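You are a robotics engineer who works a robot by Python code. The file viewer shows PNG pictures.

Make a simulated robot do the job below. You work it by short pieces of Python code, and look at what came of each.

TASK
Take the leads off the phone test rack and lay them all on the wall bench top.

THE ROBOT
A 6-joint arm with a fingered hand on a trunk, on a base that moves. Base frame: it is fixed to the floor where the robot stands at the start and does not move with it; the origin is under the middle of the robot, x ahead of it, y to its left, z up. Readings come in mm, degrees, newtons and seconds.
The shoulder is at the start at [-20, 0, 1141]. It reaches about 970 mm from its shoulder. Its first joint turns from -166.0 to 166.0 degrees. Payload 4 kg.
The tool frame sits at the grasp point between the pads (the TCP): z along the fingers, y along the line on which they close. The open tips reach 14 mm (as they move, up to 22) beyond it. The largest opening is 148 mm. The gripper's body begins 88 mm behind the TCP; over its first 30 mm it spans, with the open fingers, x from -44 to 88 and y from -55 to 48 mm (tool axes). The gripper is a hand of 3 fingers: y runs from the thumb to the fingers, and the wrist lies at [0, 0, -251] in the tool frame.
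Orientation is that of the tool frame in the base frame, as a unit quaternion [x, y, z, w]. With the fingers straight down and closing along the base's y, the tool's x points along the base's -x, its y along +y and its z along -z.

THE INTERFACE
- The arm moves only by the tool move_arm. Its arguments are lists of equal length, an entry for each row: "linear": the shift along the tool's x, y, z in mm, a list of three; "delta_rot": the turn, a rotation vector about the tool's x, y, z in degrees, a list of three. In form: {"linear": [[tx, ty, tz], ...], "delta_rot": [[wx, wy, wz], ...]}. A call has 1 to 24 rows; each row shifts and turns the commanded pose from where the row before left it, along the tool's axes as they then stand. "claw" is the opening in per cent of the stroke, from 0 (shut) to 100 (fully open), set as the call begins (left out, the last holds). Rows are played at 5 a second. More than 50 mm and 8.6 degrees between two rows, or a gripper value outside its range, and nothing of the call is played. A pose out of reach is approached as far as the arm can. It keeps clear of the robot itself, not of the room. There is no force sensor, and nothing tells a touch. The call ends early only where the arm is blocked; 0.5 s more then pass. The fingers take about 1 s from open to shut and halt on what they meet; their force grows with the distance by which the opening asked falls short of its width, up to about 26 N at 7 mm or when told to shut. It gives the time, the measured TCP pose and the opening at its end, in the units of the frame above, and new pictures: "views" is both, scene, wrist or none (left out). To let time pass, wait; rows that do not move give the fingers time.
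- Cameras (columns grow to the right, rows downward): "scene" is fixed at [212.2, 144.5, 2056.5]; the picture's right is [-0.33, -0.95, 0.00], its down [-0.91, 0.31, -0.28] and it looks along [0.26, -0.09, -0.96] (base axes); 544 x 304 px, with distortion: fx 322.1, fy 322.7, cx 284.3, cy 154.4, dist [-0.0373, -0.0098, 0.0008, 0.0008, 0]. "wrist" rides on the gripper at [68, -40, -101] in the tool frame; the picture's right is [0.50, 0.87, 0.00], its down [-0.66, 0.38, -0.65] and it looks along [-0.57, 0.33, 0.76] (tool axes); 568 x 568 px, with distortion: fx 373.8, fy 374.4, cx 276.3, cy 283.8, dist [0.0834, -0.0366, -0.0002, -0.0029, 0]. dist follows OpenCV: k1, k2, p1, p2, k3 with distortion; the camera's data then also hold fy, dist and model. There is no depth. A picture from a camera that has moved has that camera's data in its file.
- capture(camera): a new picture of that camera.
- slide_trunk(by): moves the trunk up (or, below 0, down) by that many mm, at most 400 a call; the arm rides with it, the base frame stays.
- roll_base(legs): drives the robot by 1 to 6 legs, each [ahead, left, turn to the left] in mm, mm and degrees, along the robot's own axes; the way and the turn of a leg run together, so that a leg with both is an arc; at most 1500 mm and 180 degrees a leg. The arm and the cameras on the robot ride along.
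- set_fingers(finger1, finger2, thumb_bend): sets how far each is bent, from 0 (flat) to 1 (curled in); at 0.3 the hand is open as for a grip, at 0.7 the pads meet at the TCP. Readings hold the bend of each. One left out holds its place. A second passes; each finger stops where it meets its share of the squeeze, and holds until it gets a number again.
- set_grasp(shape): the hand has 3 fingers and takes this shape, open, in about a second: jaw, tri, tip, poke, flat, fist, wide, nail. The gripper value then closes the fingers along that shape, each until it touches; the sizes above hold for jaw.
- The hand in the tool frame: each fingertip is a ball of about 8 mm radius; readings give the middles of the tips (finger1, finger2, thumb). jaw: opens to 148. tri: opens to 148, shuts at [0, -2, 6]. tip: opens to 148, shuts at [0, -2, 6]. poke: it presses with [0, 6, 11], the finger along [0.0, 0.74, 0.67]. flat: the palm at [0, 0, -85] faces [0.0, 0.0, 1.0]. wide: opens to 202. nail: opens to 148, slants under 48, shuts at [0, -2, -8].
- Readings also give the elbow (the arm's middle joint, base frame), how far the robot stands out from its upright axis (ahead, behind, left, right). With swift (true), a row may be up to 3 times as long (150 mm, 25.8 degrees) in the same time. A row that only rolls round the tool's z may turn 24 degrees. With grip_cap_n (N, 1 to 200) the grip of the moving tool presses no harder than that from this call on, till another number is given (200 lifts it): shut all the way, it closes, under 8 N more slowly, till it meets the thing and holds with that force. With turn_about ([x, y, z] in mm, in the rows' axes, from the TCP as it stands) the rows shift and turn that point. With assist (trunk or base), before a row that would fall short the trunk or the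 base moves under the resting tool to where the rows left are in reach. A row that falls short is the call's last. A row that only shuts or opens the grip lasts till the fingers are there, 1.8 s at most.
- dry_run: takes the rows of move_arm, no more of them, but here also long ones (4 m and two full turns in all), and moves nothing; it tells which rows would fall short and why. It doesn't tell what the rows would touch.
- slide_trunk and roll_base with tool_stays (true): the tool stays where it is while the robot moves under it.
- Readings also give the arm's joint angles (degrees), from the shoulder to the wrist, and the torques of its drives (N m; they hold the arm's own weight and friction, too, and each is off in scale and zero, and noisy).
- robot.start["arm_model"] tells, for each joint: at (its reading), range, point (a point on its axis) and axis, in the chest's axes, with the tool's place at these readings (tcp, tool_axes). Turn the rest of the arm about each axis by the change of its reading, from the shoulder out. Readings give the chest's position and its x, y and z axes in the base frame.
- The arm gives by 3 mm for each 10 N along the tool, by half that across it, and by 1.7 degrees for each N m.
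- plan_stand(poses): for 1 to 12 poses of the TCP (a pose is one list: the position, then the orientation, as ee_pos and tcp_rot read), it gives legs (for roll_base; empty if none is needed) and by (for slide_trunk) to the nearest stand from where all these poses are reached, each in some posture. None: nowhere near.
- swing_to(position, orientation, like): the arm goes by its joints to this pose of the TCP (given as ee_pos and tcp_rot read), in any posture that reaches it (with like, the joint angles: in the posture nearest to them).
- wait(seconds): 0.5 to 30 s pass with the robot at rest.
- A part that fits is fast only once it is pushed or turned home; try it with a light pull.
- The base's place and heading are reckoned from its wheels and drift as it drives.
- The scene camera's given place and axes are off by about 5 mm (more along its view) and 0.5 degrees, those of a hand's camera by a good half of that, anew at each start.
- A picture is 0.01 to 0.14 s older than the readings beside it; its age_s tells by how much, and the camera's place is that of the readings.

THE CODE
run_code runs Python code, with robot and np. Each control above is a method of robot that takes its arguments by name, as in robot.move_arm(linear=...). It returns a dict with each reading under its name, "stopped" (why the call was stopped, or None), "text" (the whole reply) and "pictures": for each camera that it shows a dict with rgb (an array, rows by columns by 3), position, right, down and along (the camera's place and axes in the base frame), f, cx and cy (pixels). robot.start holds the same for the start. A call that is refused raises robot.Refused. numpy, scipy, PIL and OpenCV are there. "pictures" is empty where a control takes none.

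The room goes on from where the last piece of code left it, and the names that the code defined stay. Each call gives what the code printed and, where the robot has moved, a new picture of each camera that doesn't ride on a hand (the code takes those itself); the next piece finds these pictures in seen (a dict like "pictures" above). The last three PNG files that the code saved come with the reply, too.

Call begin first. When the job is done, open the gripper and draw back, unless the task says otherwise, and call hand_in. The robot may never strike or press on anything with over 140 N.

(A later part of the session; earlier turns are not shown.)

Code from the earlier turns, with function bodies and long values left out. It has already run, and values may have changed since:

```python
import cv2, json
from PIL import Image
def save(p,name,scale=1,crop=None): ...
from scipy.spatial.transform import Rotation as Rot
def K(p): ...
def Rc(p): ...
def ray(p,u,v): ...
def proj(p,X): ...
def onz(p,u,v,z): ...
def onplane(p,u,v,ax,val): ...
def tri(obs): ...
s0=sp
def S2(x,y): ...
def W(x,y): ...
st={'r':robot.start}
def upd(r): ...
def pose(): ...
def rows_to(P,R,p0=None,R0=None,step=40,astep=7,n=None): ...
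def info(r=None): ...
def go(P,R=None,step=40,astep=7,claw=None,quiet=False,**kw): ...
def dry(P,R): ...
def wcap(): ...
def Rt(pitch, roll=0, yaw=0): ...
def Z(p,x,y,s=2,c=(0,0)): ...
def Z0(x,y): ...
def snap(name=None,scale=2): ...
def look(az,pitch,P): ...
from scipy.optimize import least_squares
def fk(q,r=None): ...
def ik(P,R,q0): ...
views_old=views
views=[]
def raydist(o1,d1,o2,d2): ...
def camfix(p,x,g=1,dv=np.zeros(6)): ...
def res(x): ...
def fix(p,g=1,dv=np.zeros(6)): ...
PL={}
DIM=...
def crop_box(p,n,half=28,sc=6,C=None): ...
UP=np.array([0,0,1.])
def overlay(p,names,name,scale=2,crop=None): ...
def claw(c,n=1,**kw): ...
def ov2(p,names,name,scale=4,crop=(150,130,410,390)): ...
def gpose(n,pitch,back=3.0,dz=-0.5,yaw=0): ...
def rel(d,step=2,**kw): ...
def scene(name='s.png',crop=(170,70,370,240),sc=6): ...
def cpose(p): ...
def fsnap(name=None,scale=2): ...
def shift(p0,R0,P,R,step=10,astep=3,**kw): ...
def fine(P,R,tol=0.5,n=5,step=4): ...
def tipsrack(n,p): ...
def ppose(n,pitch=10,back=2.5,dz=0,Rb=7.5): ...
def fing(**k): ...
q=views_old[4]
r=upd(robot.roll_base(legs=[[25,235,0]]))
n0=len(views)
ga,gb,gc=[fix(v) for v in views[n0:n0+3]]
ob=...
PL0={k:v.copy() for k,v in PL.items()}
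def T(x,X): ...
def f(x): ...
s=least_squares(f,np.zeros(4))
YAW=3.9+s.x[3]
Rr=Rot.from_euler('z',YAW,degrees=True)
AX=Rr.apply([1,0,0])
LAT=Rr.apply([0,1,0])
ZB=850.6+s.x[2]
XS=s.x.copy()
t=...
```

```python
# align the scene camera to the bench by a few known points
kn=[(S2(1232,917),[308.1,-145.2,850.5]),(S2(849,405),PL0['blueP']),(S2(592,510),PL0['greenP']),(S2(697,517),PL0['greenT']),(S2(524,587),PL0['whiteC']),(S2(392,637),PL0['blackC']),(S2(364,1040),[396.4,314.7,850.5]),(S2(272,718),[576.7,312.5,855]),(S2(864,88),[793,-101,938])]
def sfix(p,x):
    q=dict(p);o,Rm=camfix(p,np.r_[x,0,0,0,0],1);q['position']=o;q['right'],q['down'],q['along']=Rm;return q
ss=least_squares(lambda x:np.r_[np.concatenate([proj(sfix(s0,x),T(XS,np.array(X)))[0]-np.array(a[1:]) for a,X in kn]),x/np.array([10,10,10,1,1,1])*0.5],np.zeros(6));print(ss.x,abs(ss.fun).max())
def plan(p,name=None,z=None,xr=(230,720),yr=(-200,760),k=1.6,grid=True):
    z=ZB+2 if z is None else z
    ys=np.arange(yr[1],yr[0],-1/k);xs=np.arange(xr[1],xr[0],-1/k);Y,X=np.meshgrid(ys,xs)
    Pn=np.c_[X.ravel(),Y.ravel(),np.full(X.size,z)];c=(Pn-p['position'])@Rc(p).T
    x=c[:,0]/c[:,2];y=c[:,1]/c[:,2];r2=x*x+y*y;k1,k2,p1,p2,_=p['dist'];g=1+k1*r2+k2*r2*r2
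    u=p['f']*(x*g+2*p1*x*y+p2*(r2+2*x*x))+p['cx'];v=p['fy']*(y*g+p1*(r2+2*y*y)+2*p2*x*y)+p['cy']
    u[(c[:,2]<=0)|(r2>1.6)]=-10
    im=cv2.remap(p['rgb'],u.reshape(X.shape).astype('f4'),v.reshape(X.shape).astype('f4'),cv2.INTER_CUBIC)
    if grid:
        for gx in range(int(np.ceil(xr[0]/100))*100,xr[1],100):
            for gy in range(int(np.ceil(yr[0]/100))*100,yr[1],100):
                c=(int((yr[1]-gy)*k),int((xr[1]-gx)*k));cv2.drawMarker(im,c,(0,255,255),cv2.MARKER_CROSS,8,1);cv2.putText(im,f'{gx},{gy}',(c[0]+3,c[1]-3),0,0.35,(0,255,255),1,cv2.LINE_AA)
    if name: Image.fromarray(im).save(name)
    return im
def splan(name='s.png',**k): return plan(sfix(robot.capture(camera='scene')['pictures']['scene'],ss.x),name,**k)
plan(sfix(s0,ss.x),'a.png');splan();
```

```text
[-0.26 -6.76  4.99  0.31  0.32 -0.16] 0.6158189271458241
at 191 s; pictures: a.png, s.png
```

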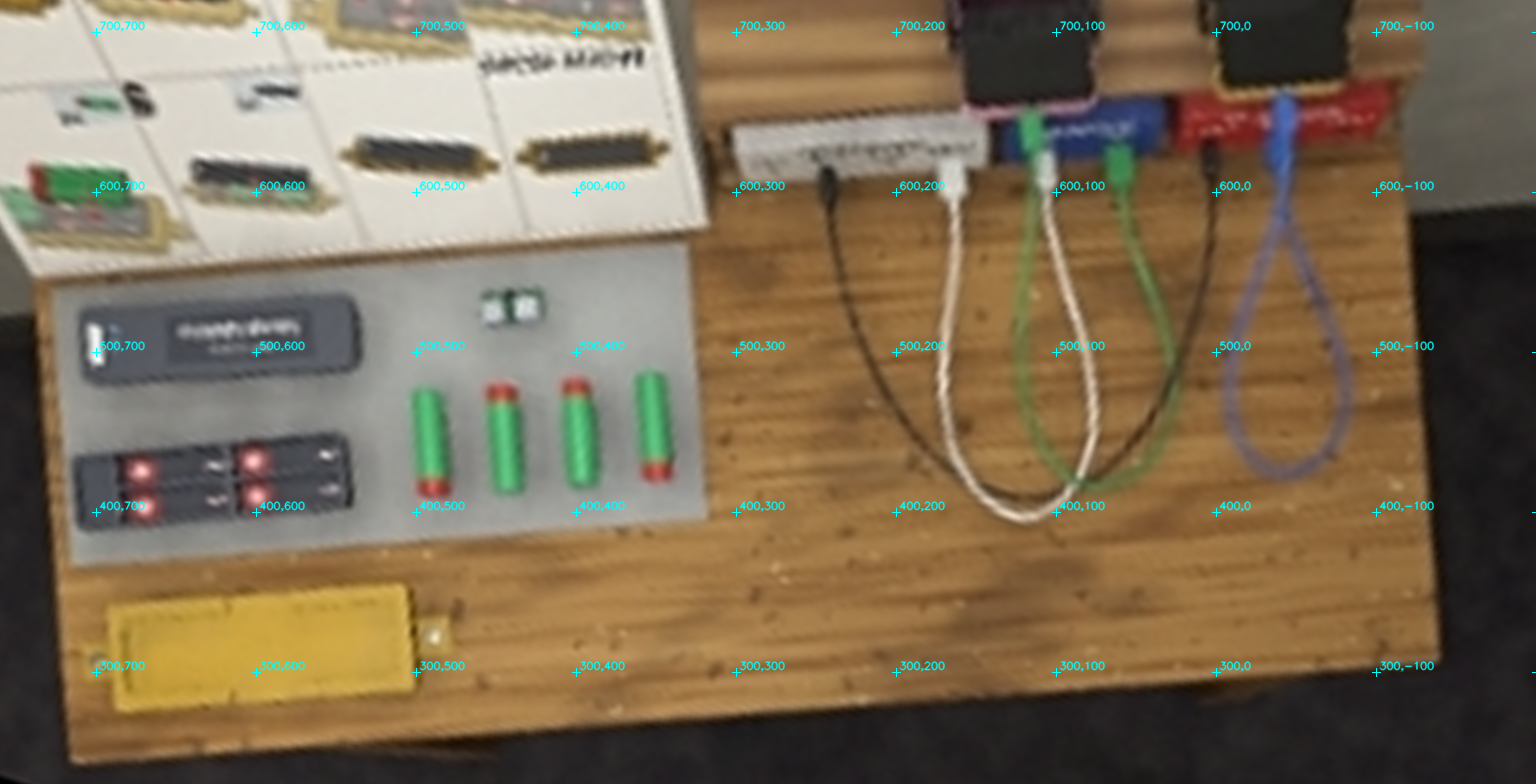

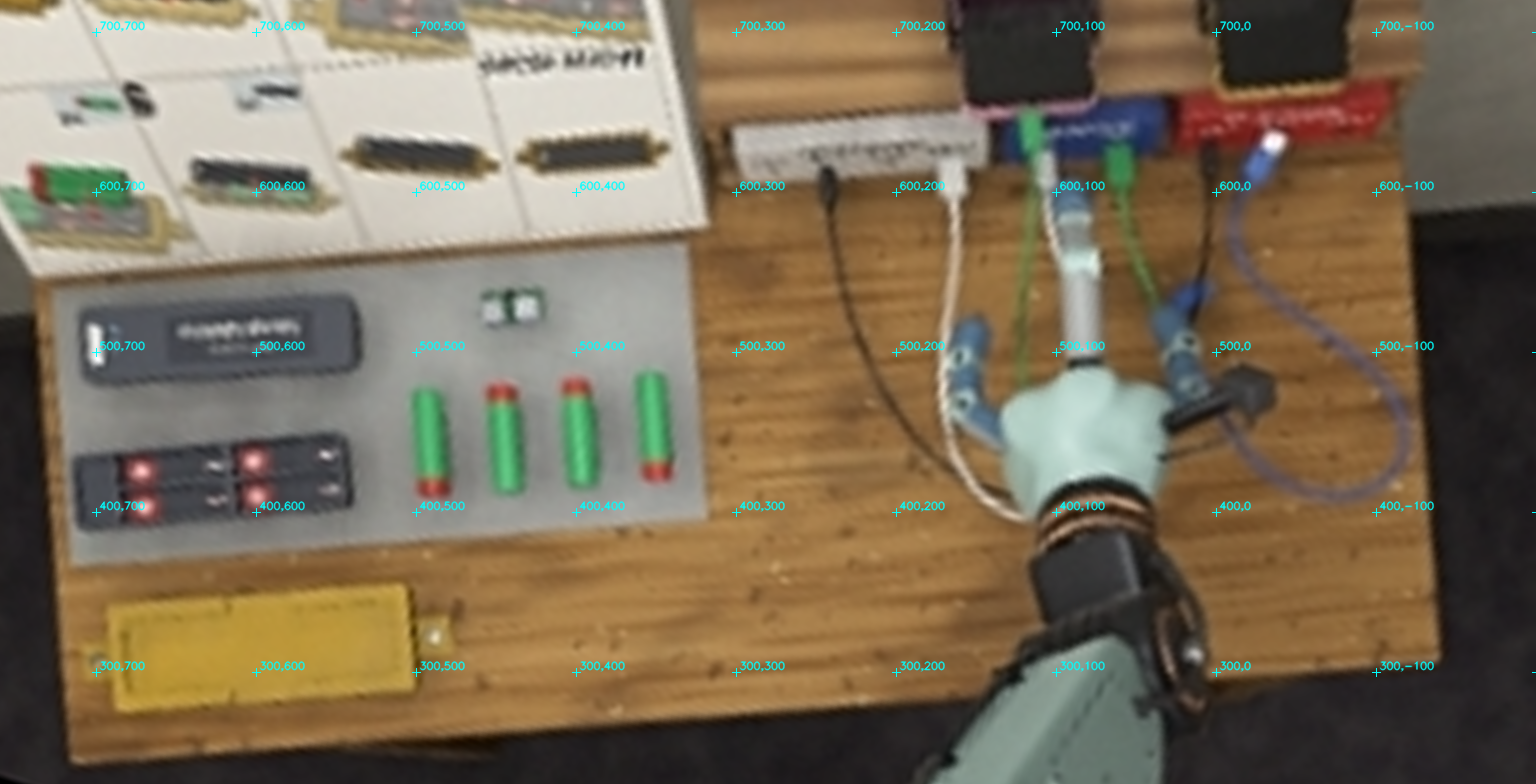

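```python
PL['blueL']=np.array([607.25,-22.74,879.77]);DIM['blueL']=(18,16,8)
for n in ('blueF','greenT','whiteC'): DIM[n]=(19.5,16,8)
def tpose(n,pitch=12,back=3.0,dz=-3.5,yaw=0,roll=-90):
    R=Rt(pitch,roll,YAW+yaw)
    return PL[n]-back*AX+dz*UP-R.apply([0,0,6]),R
def cgo(P,R,step=15,astep=4,**kw):
    p=fsnap();return shift(p['P'],p['R'],np.array(P,float),R,step=step,astep=astep,**kw)
P,R=tpose('blueL',16,back=2,yaw=-14)
print(ik(P,R,st['r']['joint angles'])[0])
fw=Rot.from_euler('z',-14,degrees=True).apply(AX)
cgo(P-55*fw+70*UP,R,claw=22)
cgo(P-25*fw+28*UP,R,step=8)
cgo(P-12*fw,R,step=5)
p=fine(P-12*fw,R,tol=1,n=2);overlay(p,['blackF','greenT'],'a.png');print(tipsrack('blueL',p));info()
```

```text
[  29.96   62.58    0.     86.52  -25.53  -51.9  -165.86]
err [-1.37 -1.65  1.98] 0.41 2
[[-23.06 -18.59 -12.45]
 [-14.3   21.99 -12.11]
 [ -7.65  -0.25  21.7 ]]
t 201.8 pos [586.7, -17.3, 880.2] q [-0.515, 0.61, -0.461, 0.387] gap 32.7 stopped None 
  J [30.3, 61.8, 0.0, 89.0, -25.8, -53.5, -166.5] T [-7.15, -19.24, 0.02, -4.4, -1.49, -0.19, 0.03] 
  tips [[21.2, 11.4, 6.0], [-20.3, 11.3, 4.9], [-0.2, -24.4, 6.8]] [0.61, 0.62, 0.61]
at 202 s; pictures: scene, a.png
```

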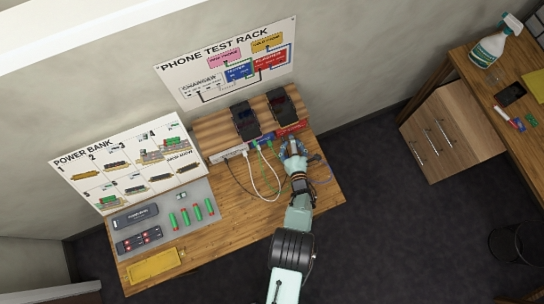

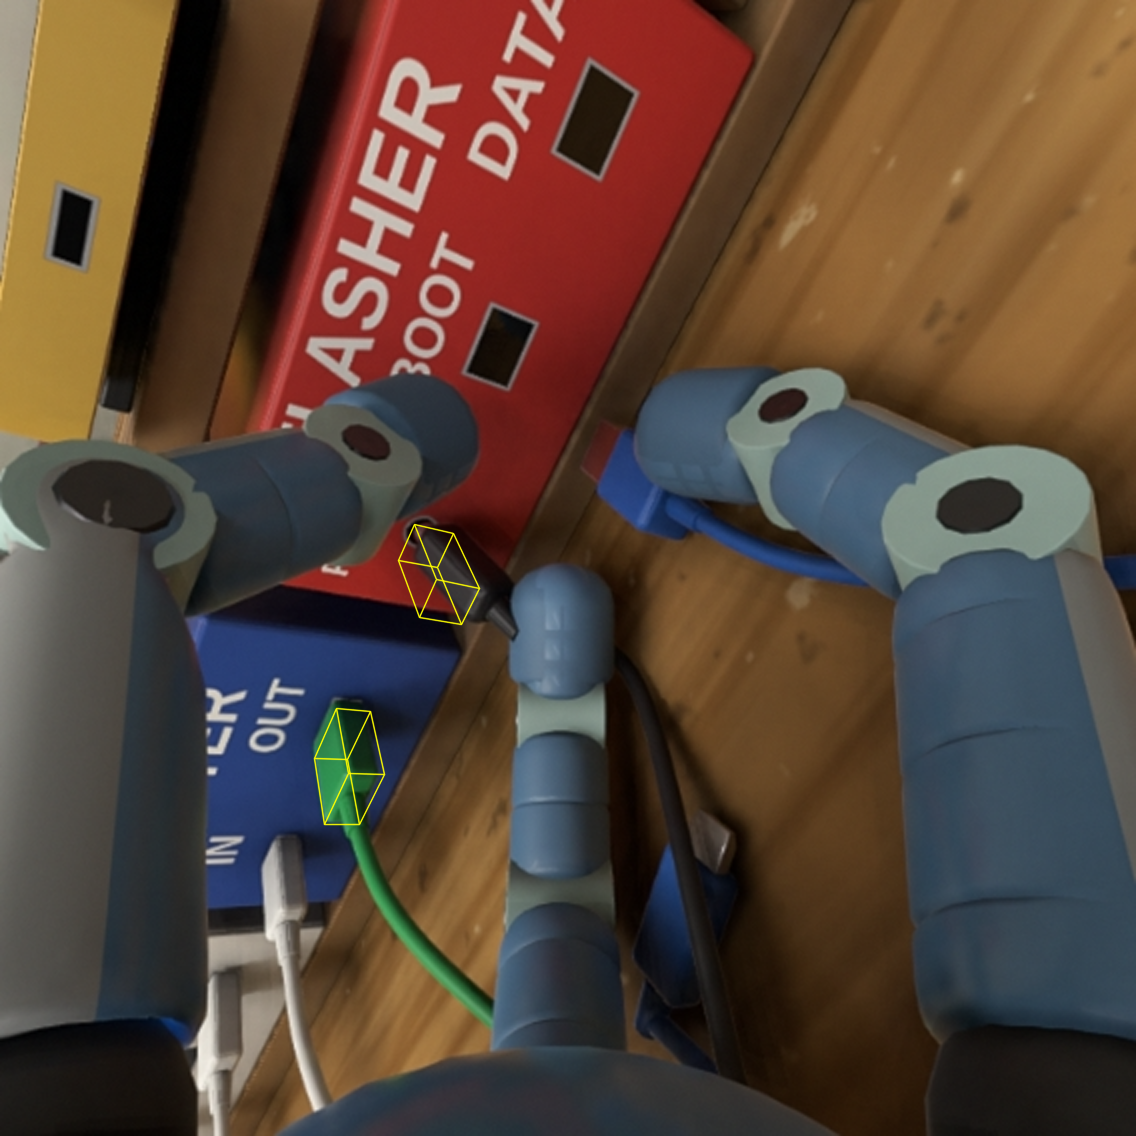

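```python
rel(-8*fw+8*UP-4*LAT,3);info()
rel(-25*fw+35*UP,6);info()
p=fsnap();overlay(p,['blackF','greenT'],'a.png')
cgo([520,-30,980],Rt(30,-90,YAW));p2=fsnap();overlay(p2,['blackF','greenT'],'b.png')
```

```text
t 203.1 pos [582.3, -18.8, 884.8] q [-0.514, 0.611, -0.463, 0.385] gap 32.4 stopped None 
  J [30.6, 60.7, 0.0, 90.5, -25.8, -54.0, -166.8] T [-4.44, -21.24, -0.12, -3.77, -1.33, -0.49, 0.1] 
  tips [[21.2, 11.4, 6.0], [-25.6, 15.4, 8.4], [-0.2, -24.4, 6.8]] [0.61, 0.58, 0.61]
t 205.2 pos [561.7, -10.3, 915.7] q [-0.514, 0.611, -0.464, 0.385] gap 32.6 stopped None 
  J [31.4, 54.8, 0.0, 98.2, -26.1, -55.8, -167.6] T [2.03, -24.12, -0.06, -4.73, 0.22, -1.0, 0.17] 
  tips [[21.2, 11.4, 6.0], [-22.3, 12.6, 6.0], [-0.2, -24.4, 6.8]] [0.61, 0.61, 0.61]
at 208 s; pictures: scene, a.png, b.png
```

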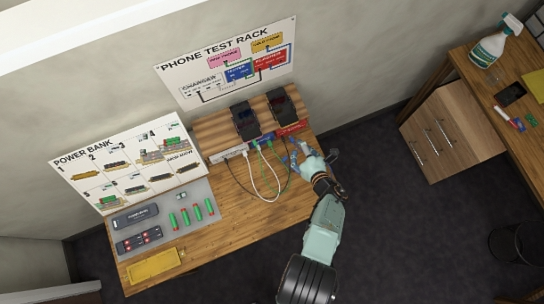

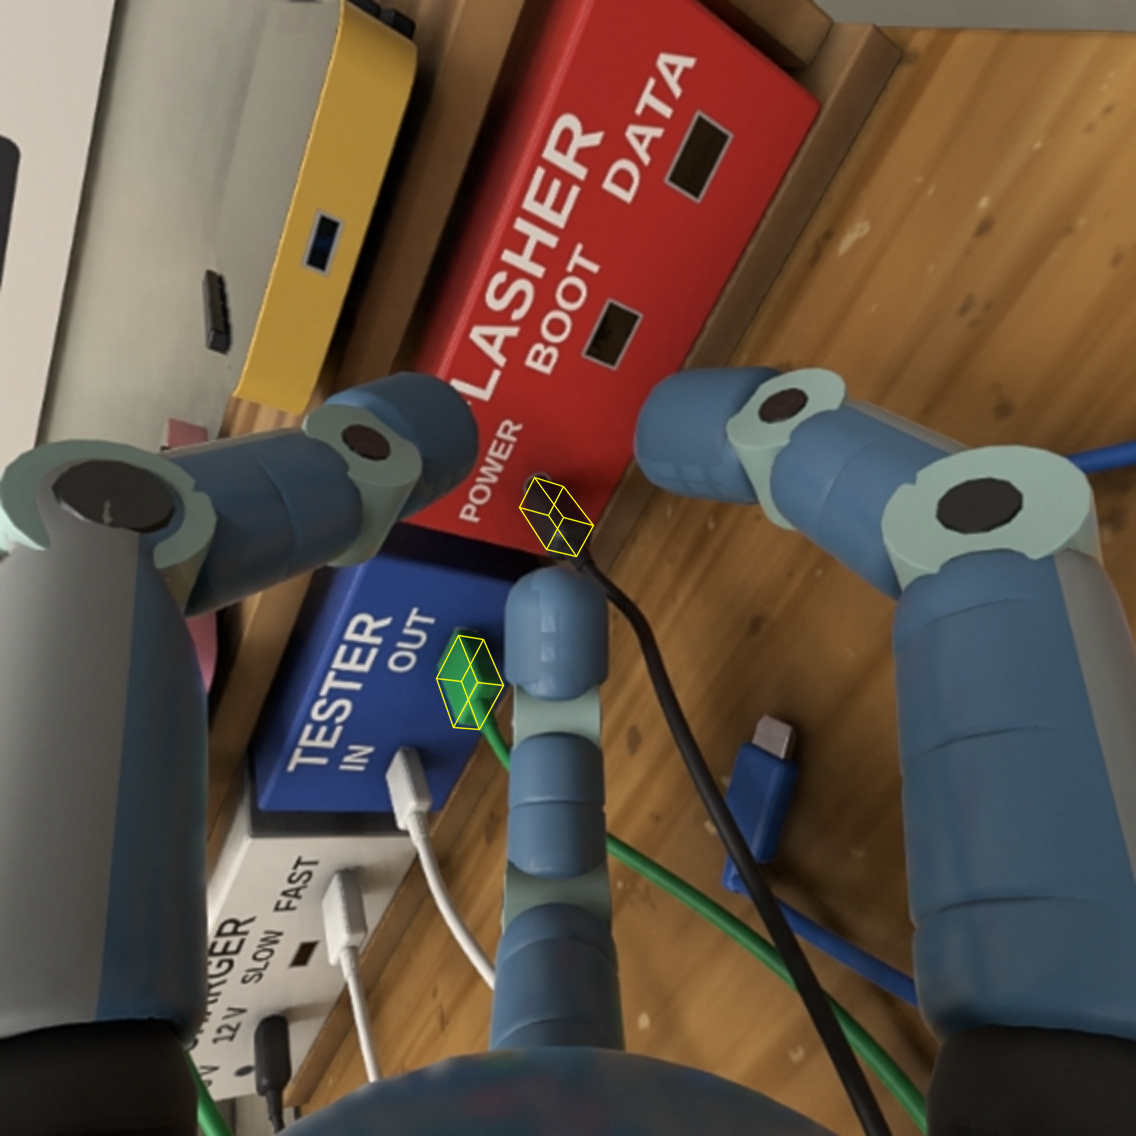

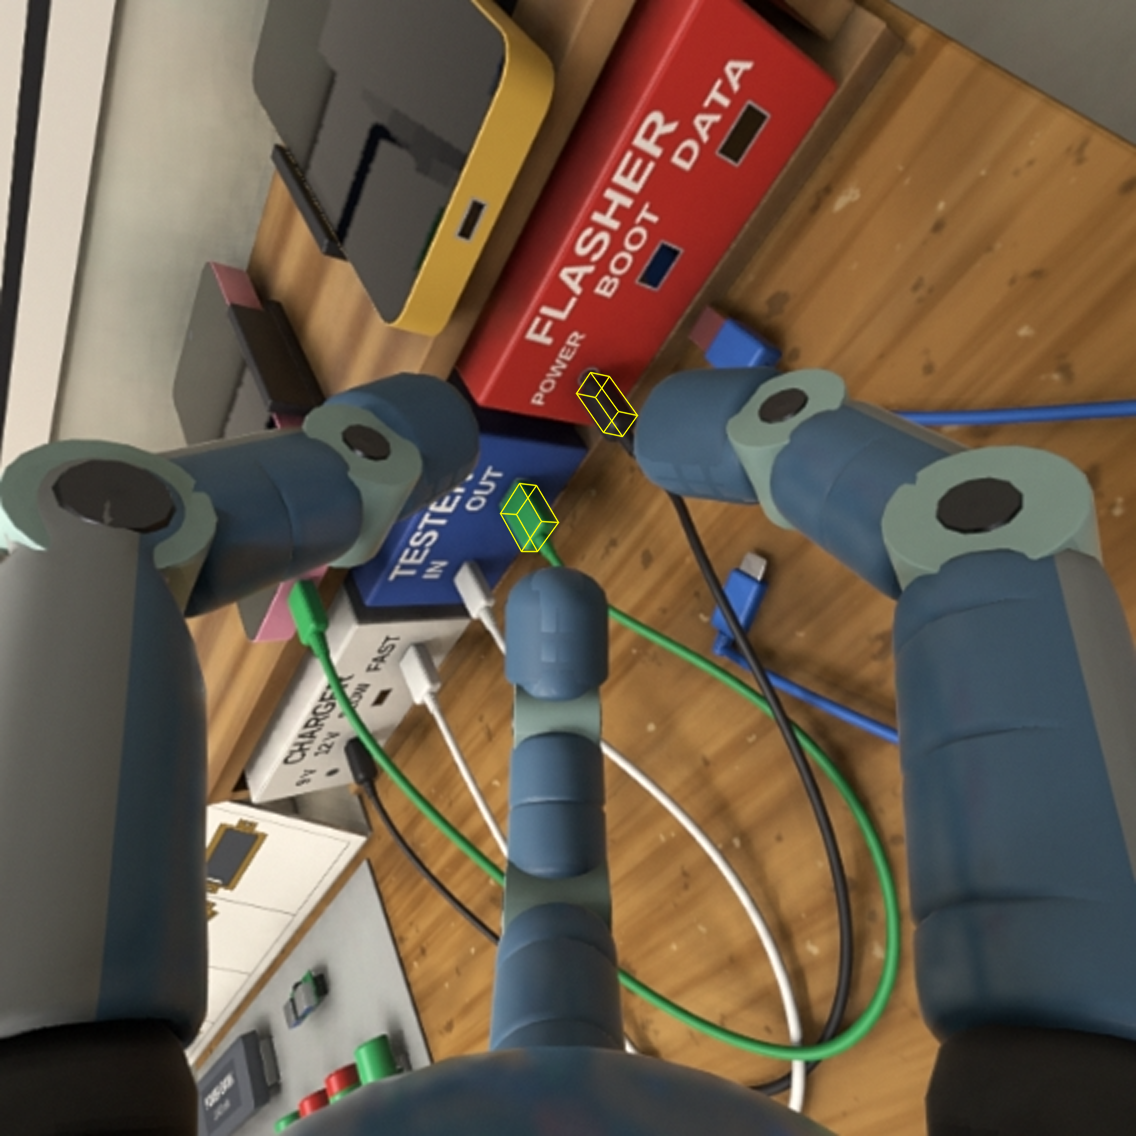

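```python
def approach(n,pitch,c=22,**k):
    P,R=tpose(n,pitch,**k)
    cgo(P-50*AX+65*UP,R,claw=c,step=25)
    cgo(P-22*AX+30*UP,R,step=10)
    cgo(P-14*AX,R,step=6)
    p=fine(P-14*AX,R,tol=1,n=1);info();print(tipsrack(n,p))
    return P,R,p
cgo([500,40,1040],Rt(20,-90,YAW),step=25)
P,R,p=approach('greenP',5,back=2.0,dz=-3.5)
overlay(p,['greenP','whiteT','whiteC'],'a.png')
```

```text
err [ 0.48  1.62 -1.31] 0.48 1
t 217.4 pos [581.9, 121.1, 945.9] q [0.541, -0.505, 0.461, -0.49] gap 32.0 stopped None 
  J [23.5, 54.5, 0.0, 103.2, -29.0, -71.3, -170.1] T [1.88, -22.97, -0.1, -4.41, 0.25, -1.07, 0.14] 
  tips [[21.2, 11.4, 6.0], [-21.1, 11.7, 5.9], [-0.2, -24.4, 6.8]] [0.61, 0.61, 0.61]
[[-16.6  -19.62 -16.12]
 [-16.73  22.67 -16.58]
 [-12.42   1.92  19.36]]
at 217 s; pictures: scene, a.png
```

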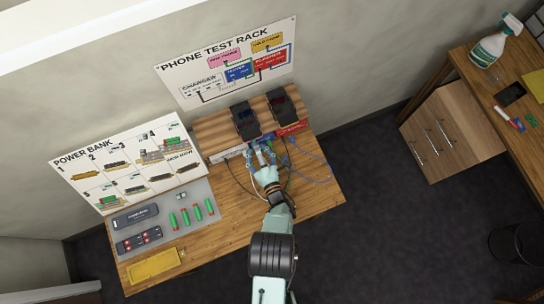

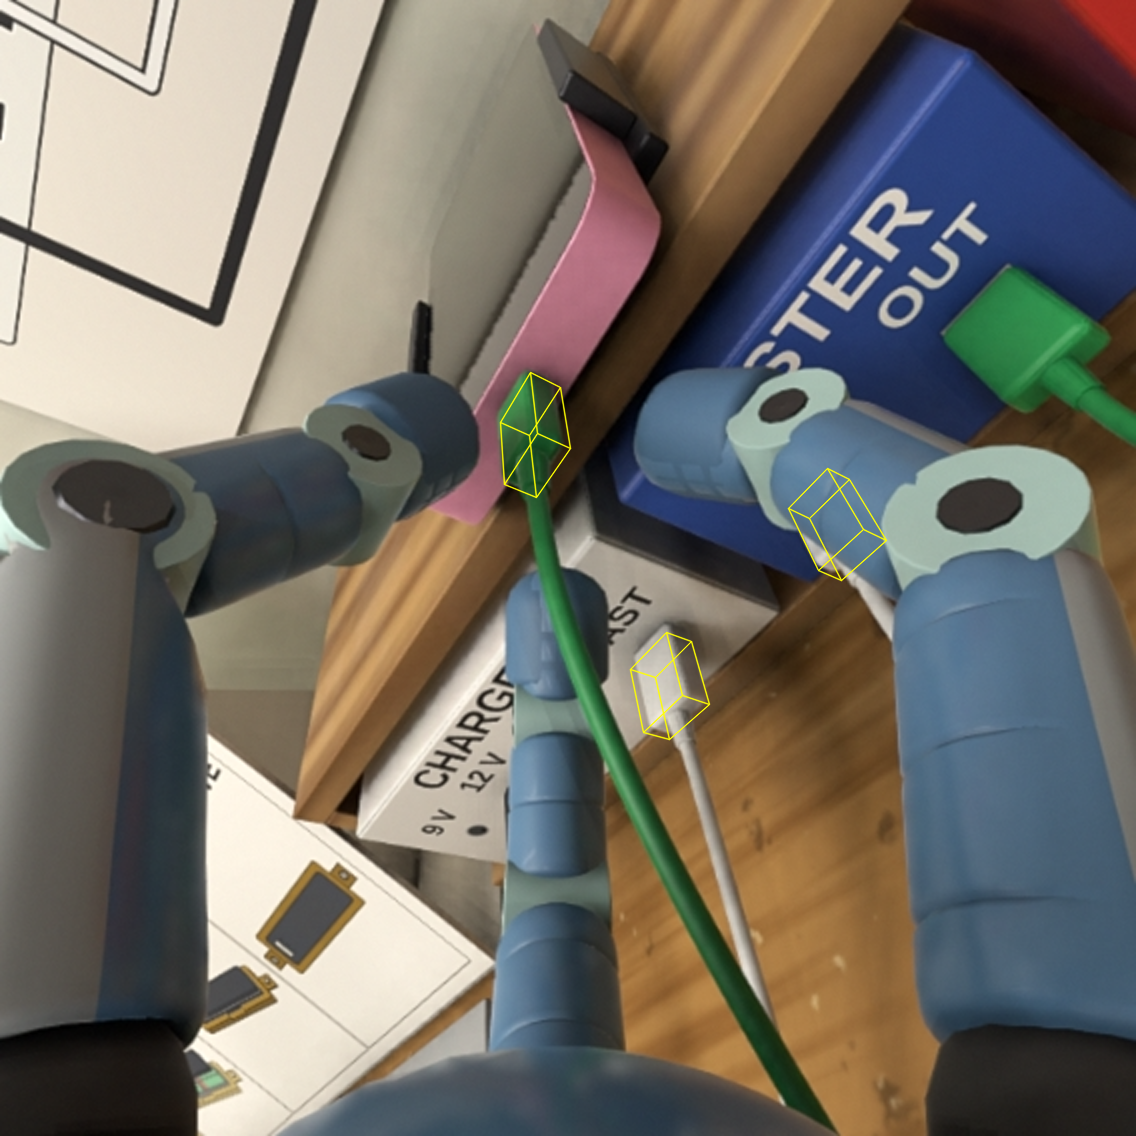

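```python
shift(p['P'],p['R'],P,R,step=3)
p=fine(P,R,tol=0.8,n=4);info();print(tipsrack('greenP',p))
ov2(p,['greenP'],'a.png');
```

```text
err [ 0.24 -2.24 -1.29] 0.55 4
t 223.4 pos [595.5, 118.9, 947.0] q [0.541, -0.502, 0.463, -0.491] gap 32.0 stopped None 
  J [23.0, 55.5, 0.0, 100.1, -28.8, -69.9, -169.4] T [1.74, -23.56, -0.05, -4.55, 0.27, -1.04, 0.18] 
  tips [[21.2, 11.4, 6.0], [-21.1, 11.7, 5.9], [-0.2, -24.4, 6.8]] [0.61, 0.61, 0.61]
[[ -2.76 -23.54 -15.96]
 [ -2.93  18.76 -16.64]
 [  1.22  -1.8   19.42]]
at 223 s; pictures: scene, a.png
```

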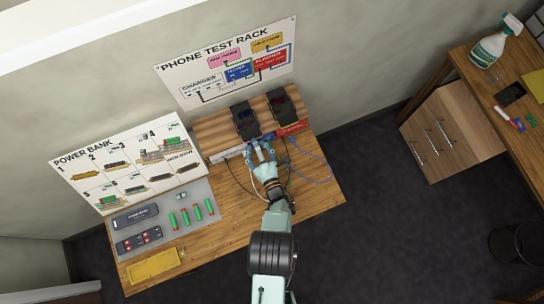

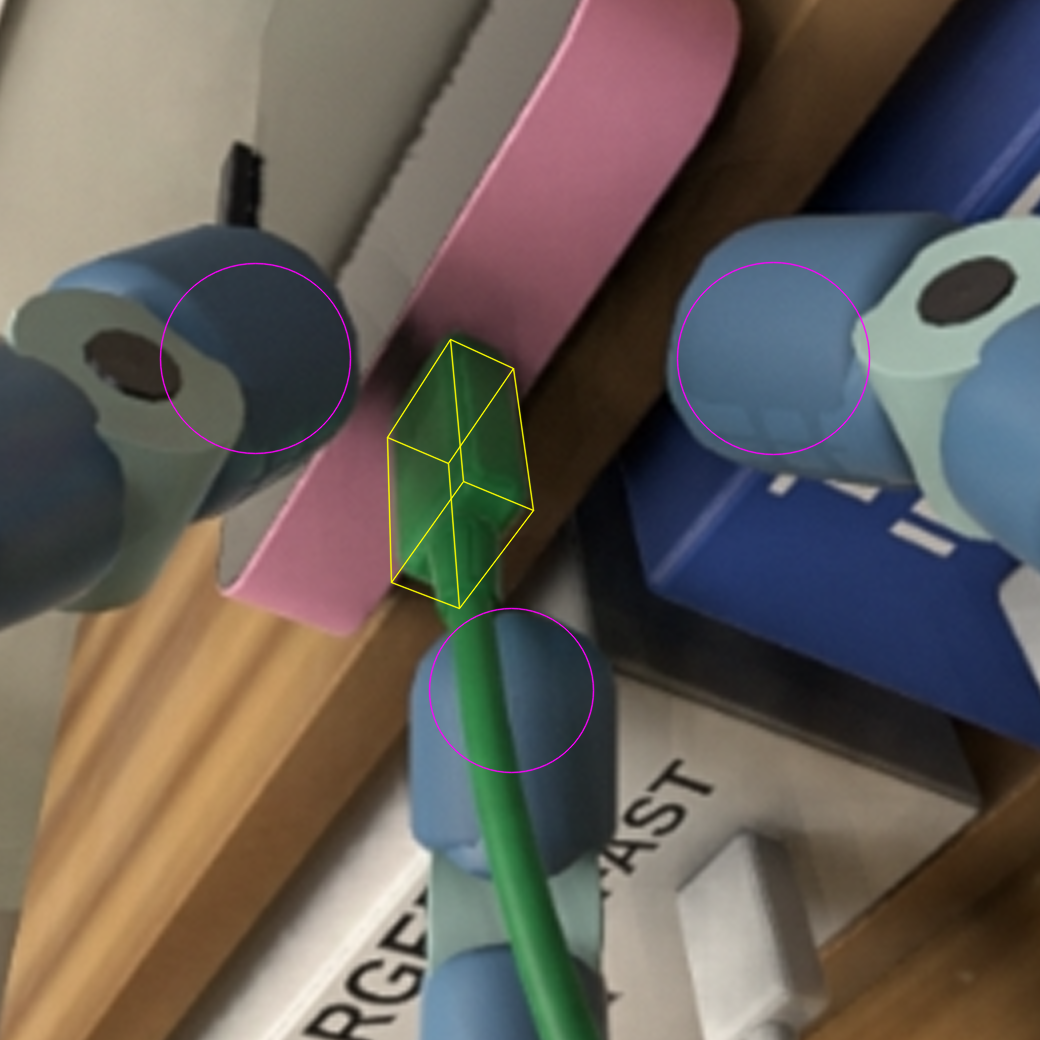

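```python
def fine(P,R,tol=0.7,n=8,g=0.6,log=False):
    for i in range(n+1):
        p=fsnap();d=P-p['P'];e=np.linalg.norm(d*[0.6,1,1]);rv=(p['R'].inv()*R).as_rotvec(degrees=True);a=np.linalg.norm(rv)
        if log: print(Rr.inv().apply(-d),rv,Rr.inv().apply(np.array(st['r']['ee_pos'])-P))
        if (e<tol and a<1.0) or i==n: break
        k=g if e<3 else 1
        m=int(np.ceil(e/4))
        r=upd(robot.move_arm(linear=[(p['R'].inv().apply(d)*k/m).tolist()]*m,delta_rot=[(rv*(a>1.0)/m).tolist()]*m))
        if r['stopped']: print(r['stopped']);break
    print('err',Rr.inv().apply(p['P']-P),a.round(2),i);return p
p=fine(P,R,log=True);ov2(p,['greenP'],'a.png');
```

```text
[ 0.24 -2.23 -1.28] [0.14 0.02 0.53] [ 0.45  1.41 -0.39]
[ 1.87 -0.35 -0.56] [0.03 0.01 0.4 ] [1.87 3.12 1.21]
[-0.44  0.77 -0.48] [ 0.04 -0.01  0.4 ] [0.21 3.93 0.31]
[-1.25 -0.87  0.94] [0.1  0.03 0.48] [-0.4   2.27  1.01]
[ 0.51  0.96 -0.12] [0.02 0.05 0.47] [1.59 3.44 1.21]
[ 0.52  0.95 -0.11] [0.02 0.05 0.47] [1.49 3.45 1.21]
[-0.07 -1.    0.03] [ 0.05 -0.    0.47] [-0.18  2.46  1.81]
[-0.06 -0.9   0.03] [ 0.05 -0.    0.47] [-0.18  2.46  1.81]
[-0.75  1.04  0.74] [-0.    0.04  0.46] [0.11 3.94 2.21]
err [-0.75  1.04  0.74] 0.46 8
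at 232 s; pictures: scene, a.png
```

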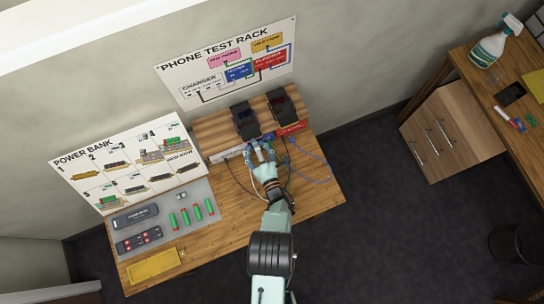

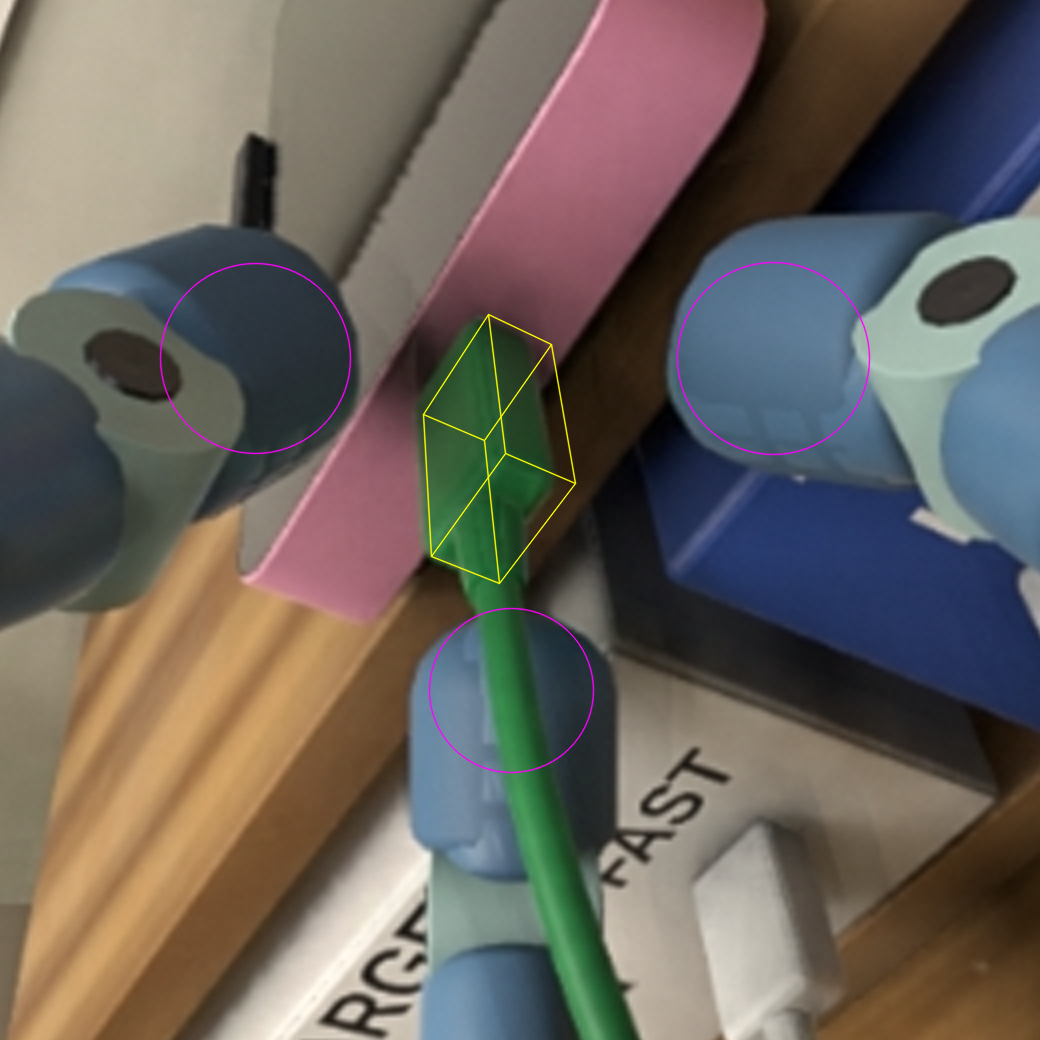

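```python
claw(0,6,grip_cap_n=18)
p=fsnap();info();print(tipsrack('greenP',p))
ov2(p,['greenP'],'a.png');
```

```text
t 234.5 pos [595.8, 121.2, 949.5] q [0.541, -0.502, 0.463, -0.491] gap 7.0 stopped None 
  J [22.9, 55.2, 0.0, 100.5, -28.7, -70.0, -169.5] T [2.21, -22.49, -0.05, -3.8, 0.27, -0.98, 0.13] 
  tips [[4.9, 4.3, 4.9], [-6.6, 3.1, 4.7], [-0.3, -14.9, 6.1]] [0.71, 0.71, 0.66]
[[-2.43 -4.76 -6.91]
 [-2.53  6.74 -5.78]
 [ 0.44  0.57 12.07]]
at 235 s; pictures: scene, a.png
```

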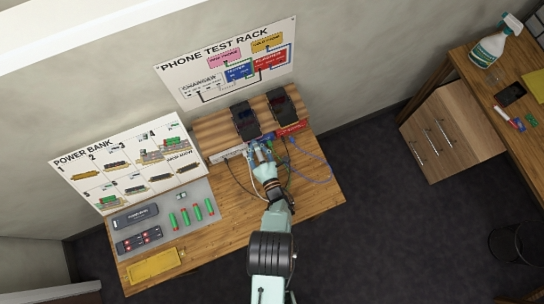

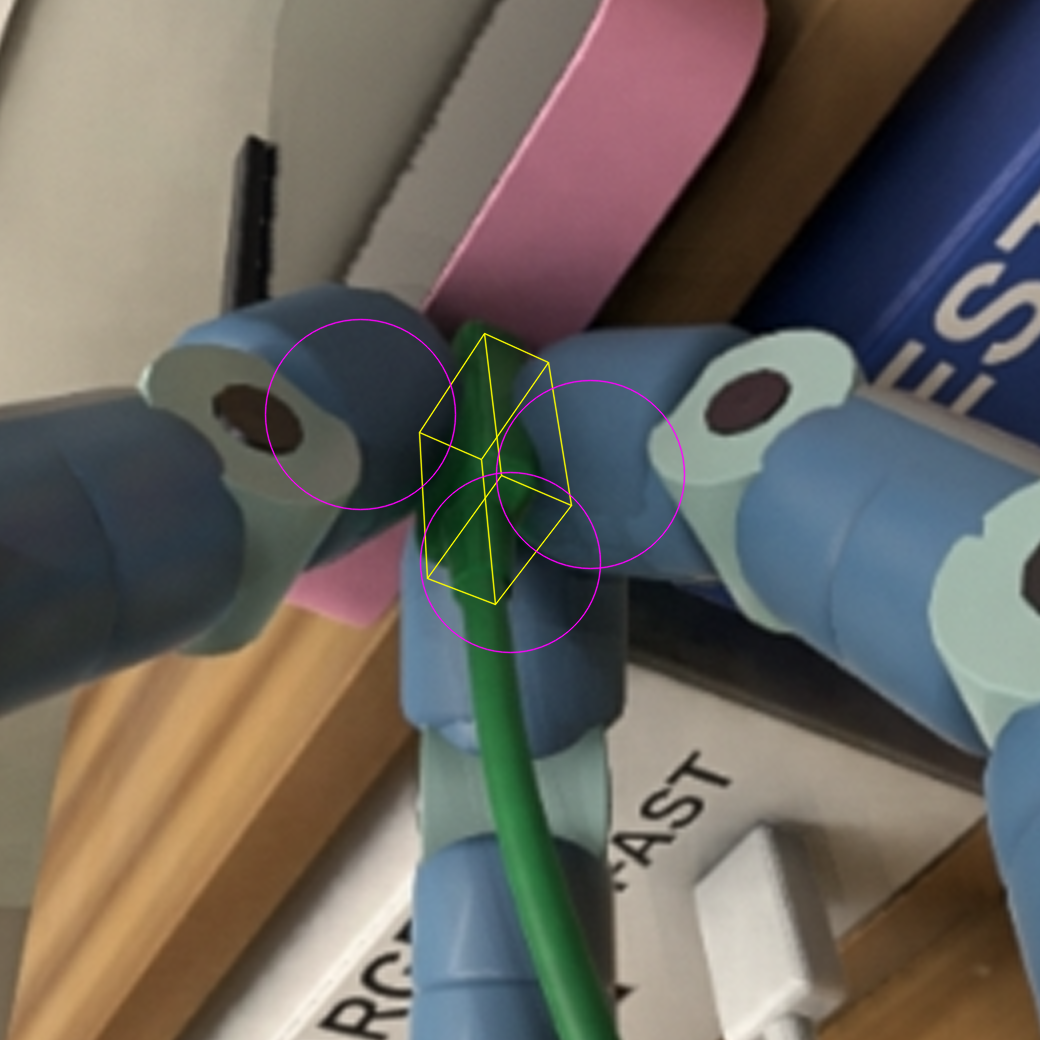

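```python
rel(-26*AX,2.6)
p=fsnap();info();print(tipsrack('greenP',p))
ov2(p,[],'a.png');
```

```text
t 237.4 pos [567.3, 119.5, 948.2] q [0.541, -0.502, 0.463, -0.491] gap 7.2 stopped None 
  J [24.3, 53.8, 0.0, 105.5, -29.5, -73.4, -170.9] T [1.76, -22.63, 0.09, -4.19, 0.25, -1.14, 0.15] 
  tips [[6.1, 2.7, 4.9], [-6.6, 3.1, 4.7], [-0.5, -14.4, 4.2]] [0.71, 0.71, 0.66]
[[-30.19  -4.27  -5.14]
 [-30.46   8.43  -5.61]
 [-29.38   2.45  11.91]]
at 237 s; pictures: scene, a.png
```

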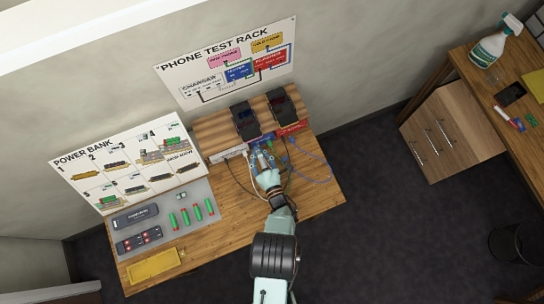

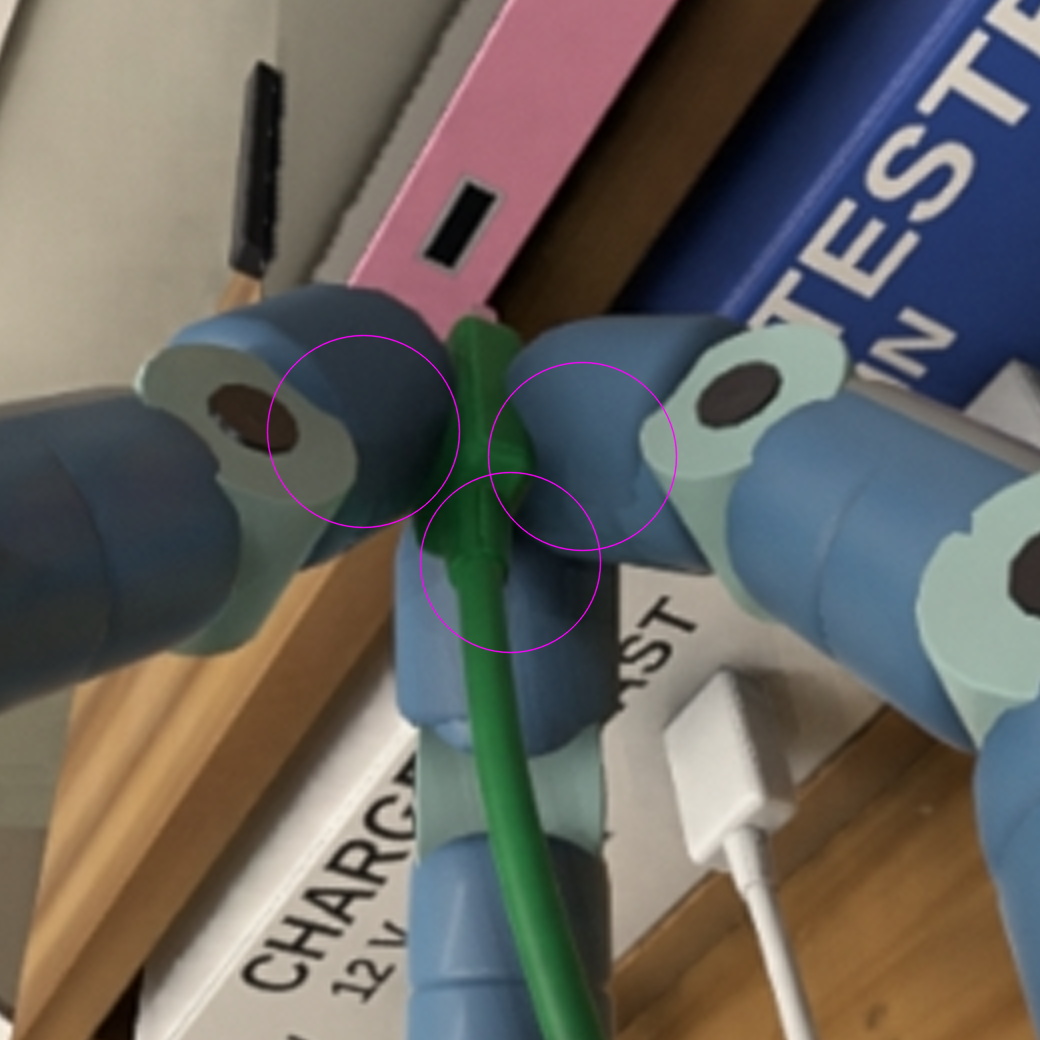

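```python
for P_,R_ in [([500,130,985],Rt(15,-90,15)),([410,160,970],Rt(28,-90,45)),([350,195,900],Rt(40,-90,70))]:
    print(ik(np.array(P_,float),R_,st['r']['joint angles'])[0].round())
cgo([500,130,985],Rt(15,-90,15),step=12,astep=3)
cgo([410,160,970],Rt(28,-90,45),step=12,astep=3);info()
p=fsnap('a.png',1.5);splan(xr=(230,680),yr=(-200,520),k=2);
```

```text
[  32.   41.    0.  116.  -52.  -66. -164.]
[  40.   39.   -0.  112.  -96.  -66. -152.]
[  36.   43.   -0.  107. -119.  -63. -155.]
t 243.2 pos [407.6, 163.3, 973.1] q [0.793, -0.329, 0.196, -0.474] gap 7.5 stopped None 
  J [39.4, 37.8, 0.0, 112.4, -95.8, -65.9, -152.4] T [1.8, -20.11, 0.12, -4.33, 0.57, -0.77, 0.14] 
  tips [[6.0, 2.5, 6.4], [-5.4, 2.0, 5.2], [0.3, -12.8, 5.0]] [0.71, 0.71, 0.66]
at 244 s; pictures: scene, a.png, s.png
```

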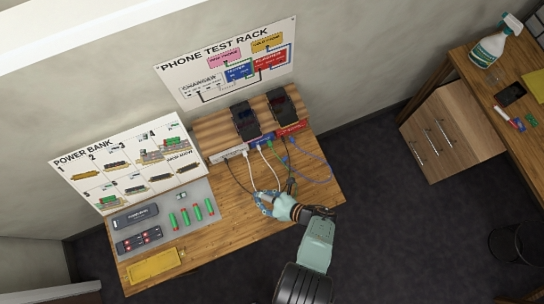

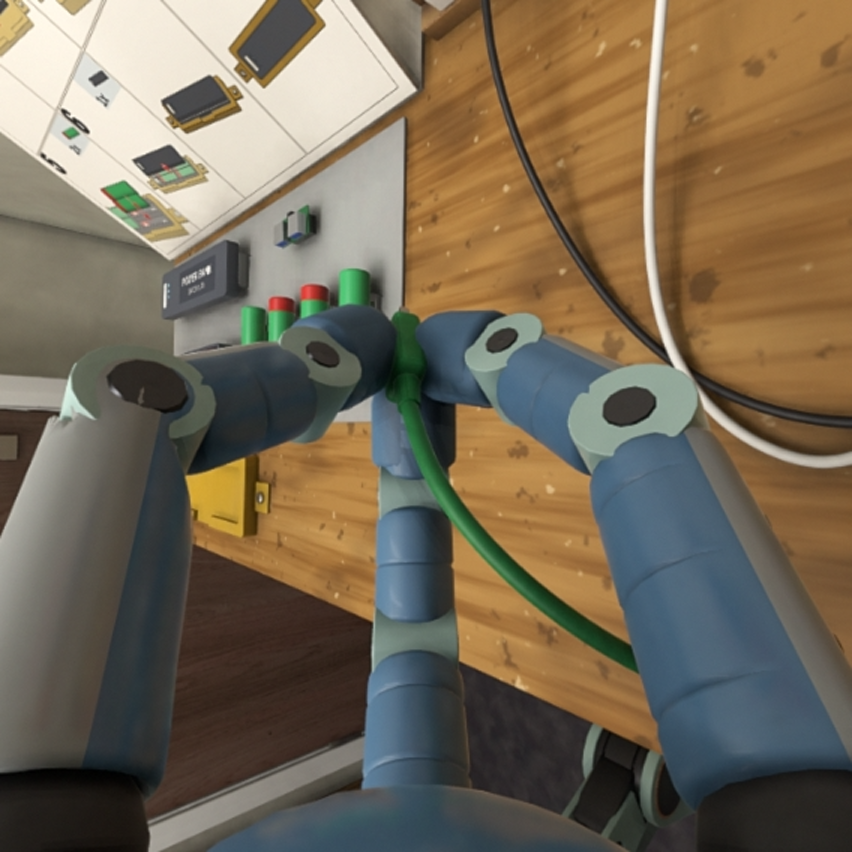

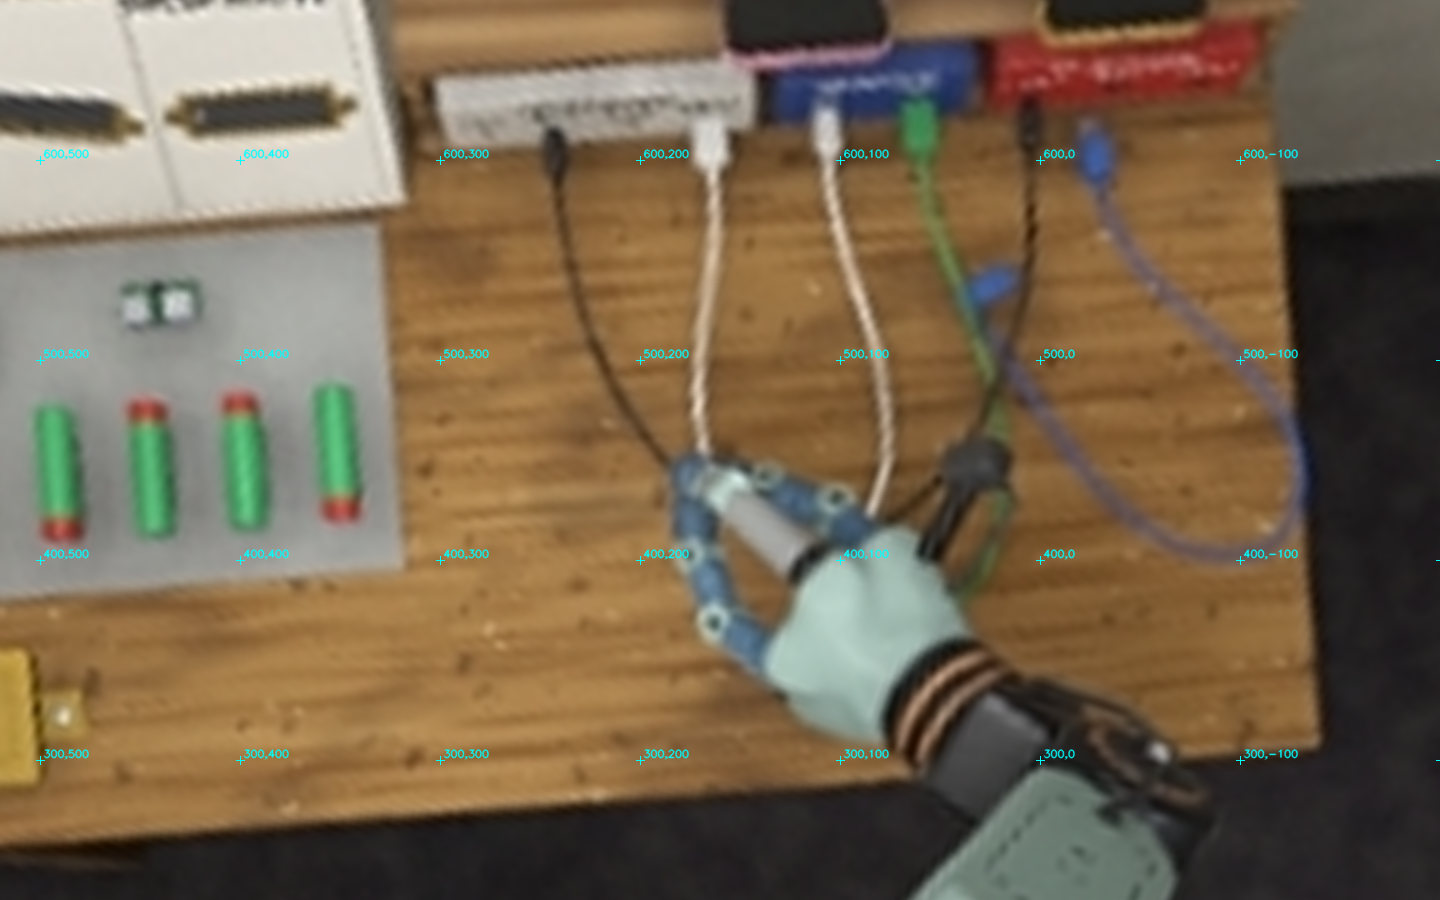

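```python
cgo([352,205,915],Rt(38,-90,78),step=8,astep=3)
cgo([348,218,ZB+25],Rt(38,-90,80),step=5,astep=3);info()
p=fsnap('a.png',1.5)
claw(12,3);claw(25,4)
p=fsnap('b.png',1.5)
rel(45*UP,5);cgo([360,200,1020],Rt(35,-90,60),step=20)
splan(xr=(230,680),yr=(-200,520),k=2);info()
```

```text
t 249.7 pos [347.4, 222.8, 873.9] q [0.895, -0.08, 0.039, -0.436] gap 7.3 stopped None 
  J [32.7, 48.5, 0.0, 102.6, -123.2, -66.2, -157.8] T [1.87, -21.84, 0.2, -3.71, 0.36, -0.8, 0.13] 
  tips [[6.5, 2.7, 4.9], [-4.6, 1.5, 3.8], [0.4, -12.0, 3.3]] [0.7, 0.72, 0.66]
t 257.7 pos [357.1, 202.0, 1023.4] q [0.858, -0.229, 0.121, -0.445] gap 37.4 stopped None 
  J [38.1, 27.2, 0.0, 114.7, -113.9, -68.2, -145.4] T [1.46, -17.21, -0.08, -5.31, 0.5, -0.79, 0.16] 
  tips [[23.0, 12.4, 5.6], [-22.9, 12.9, 6.1], [0.7, -26.8, 6.3]] [0.6, 0.6, 0.6]
at 258 s; pictures: scene, a.png, b.png, s.png
```

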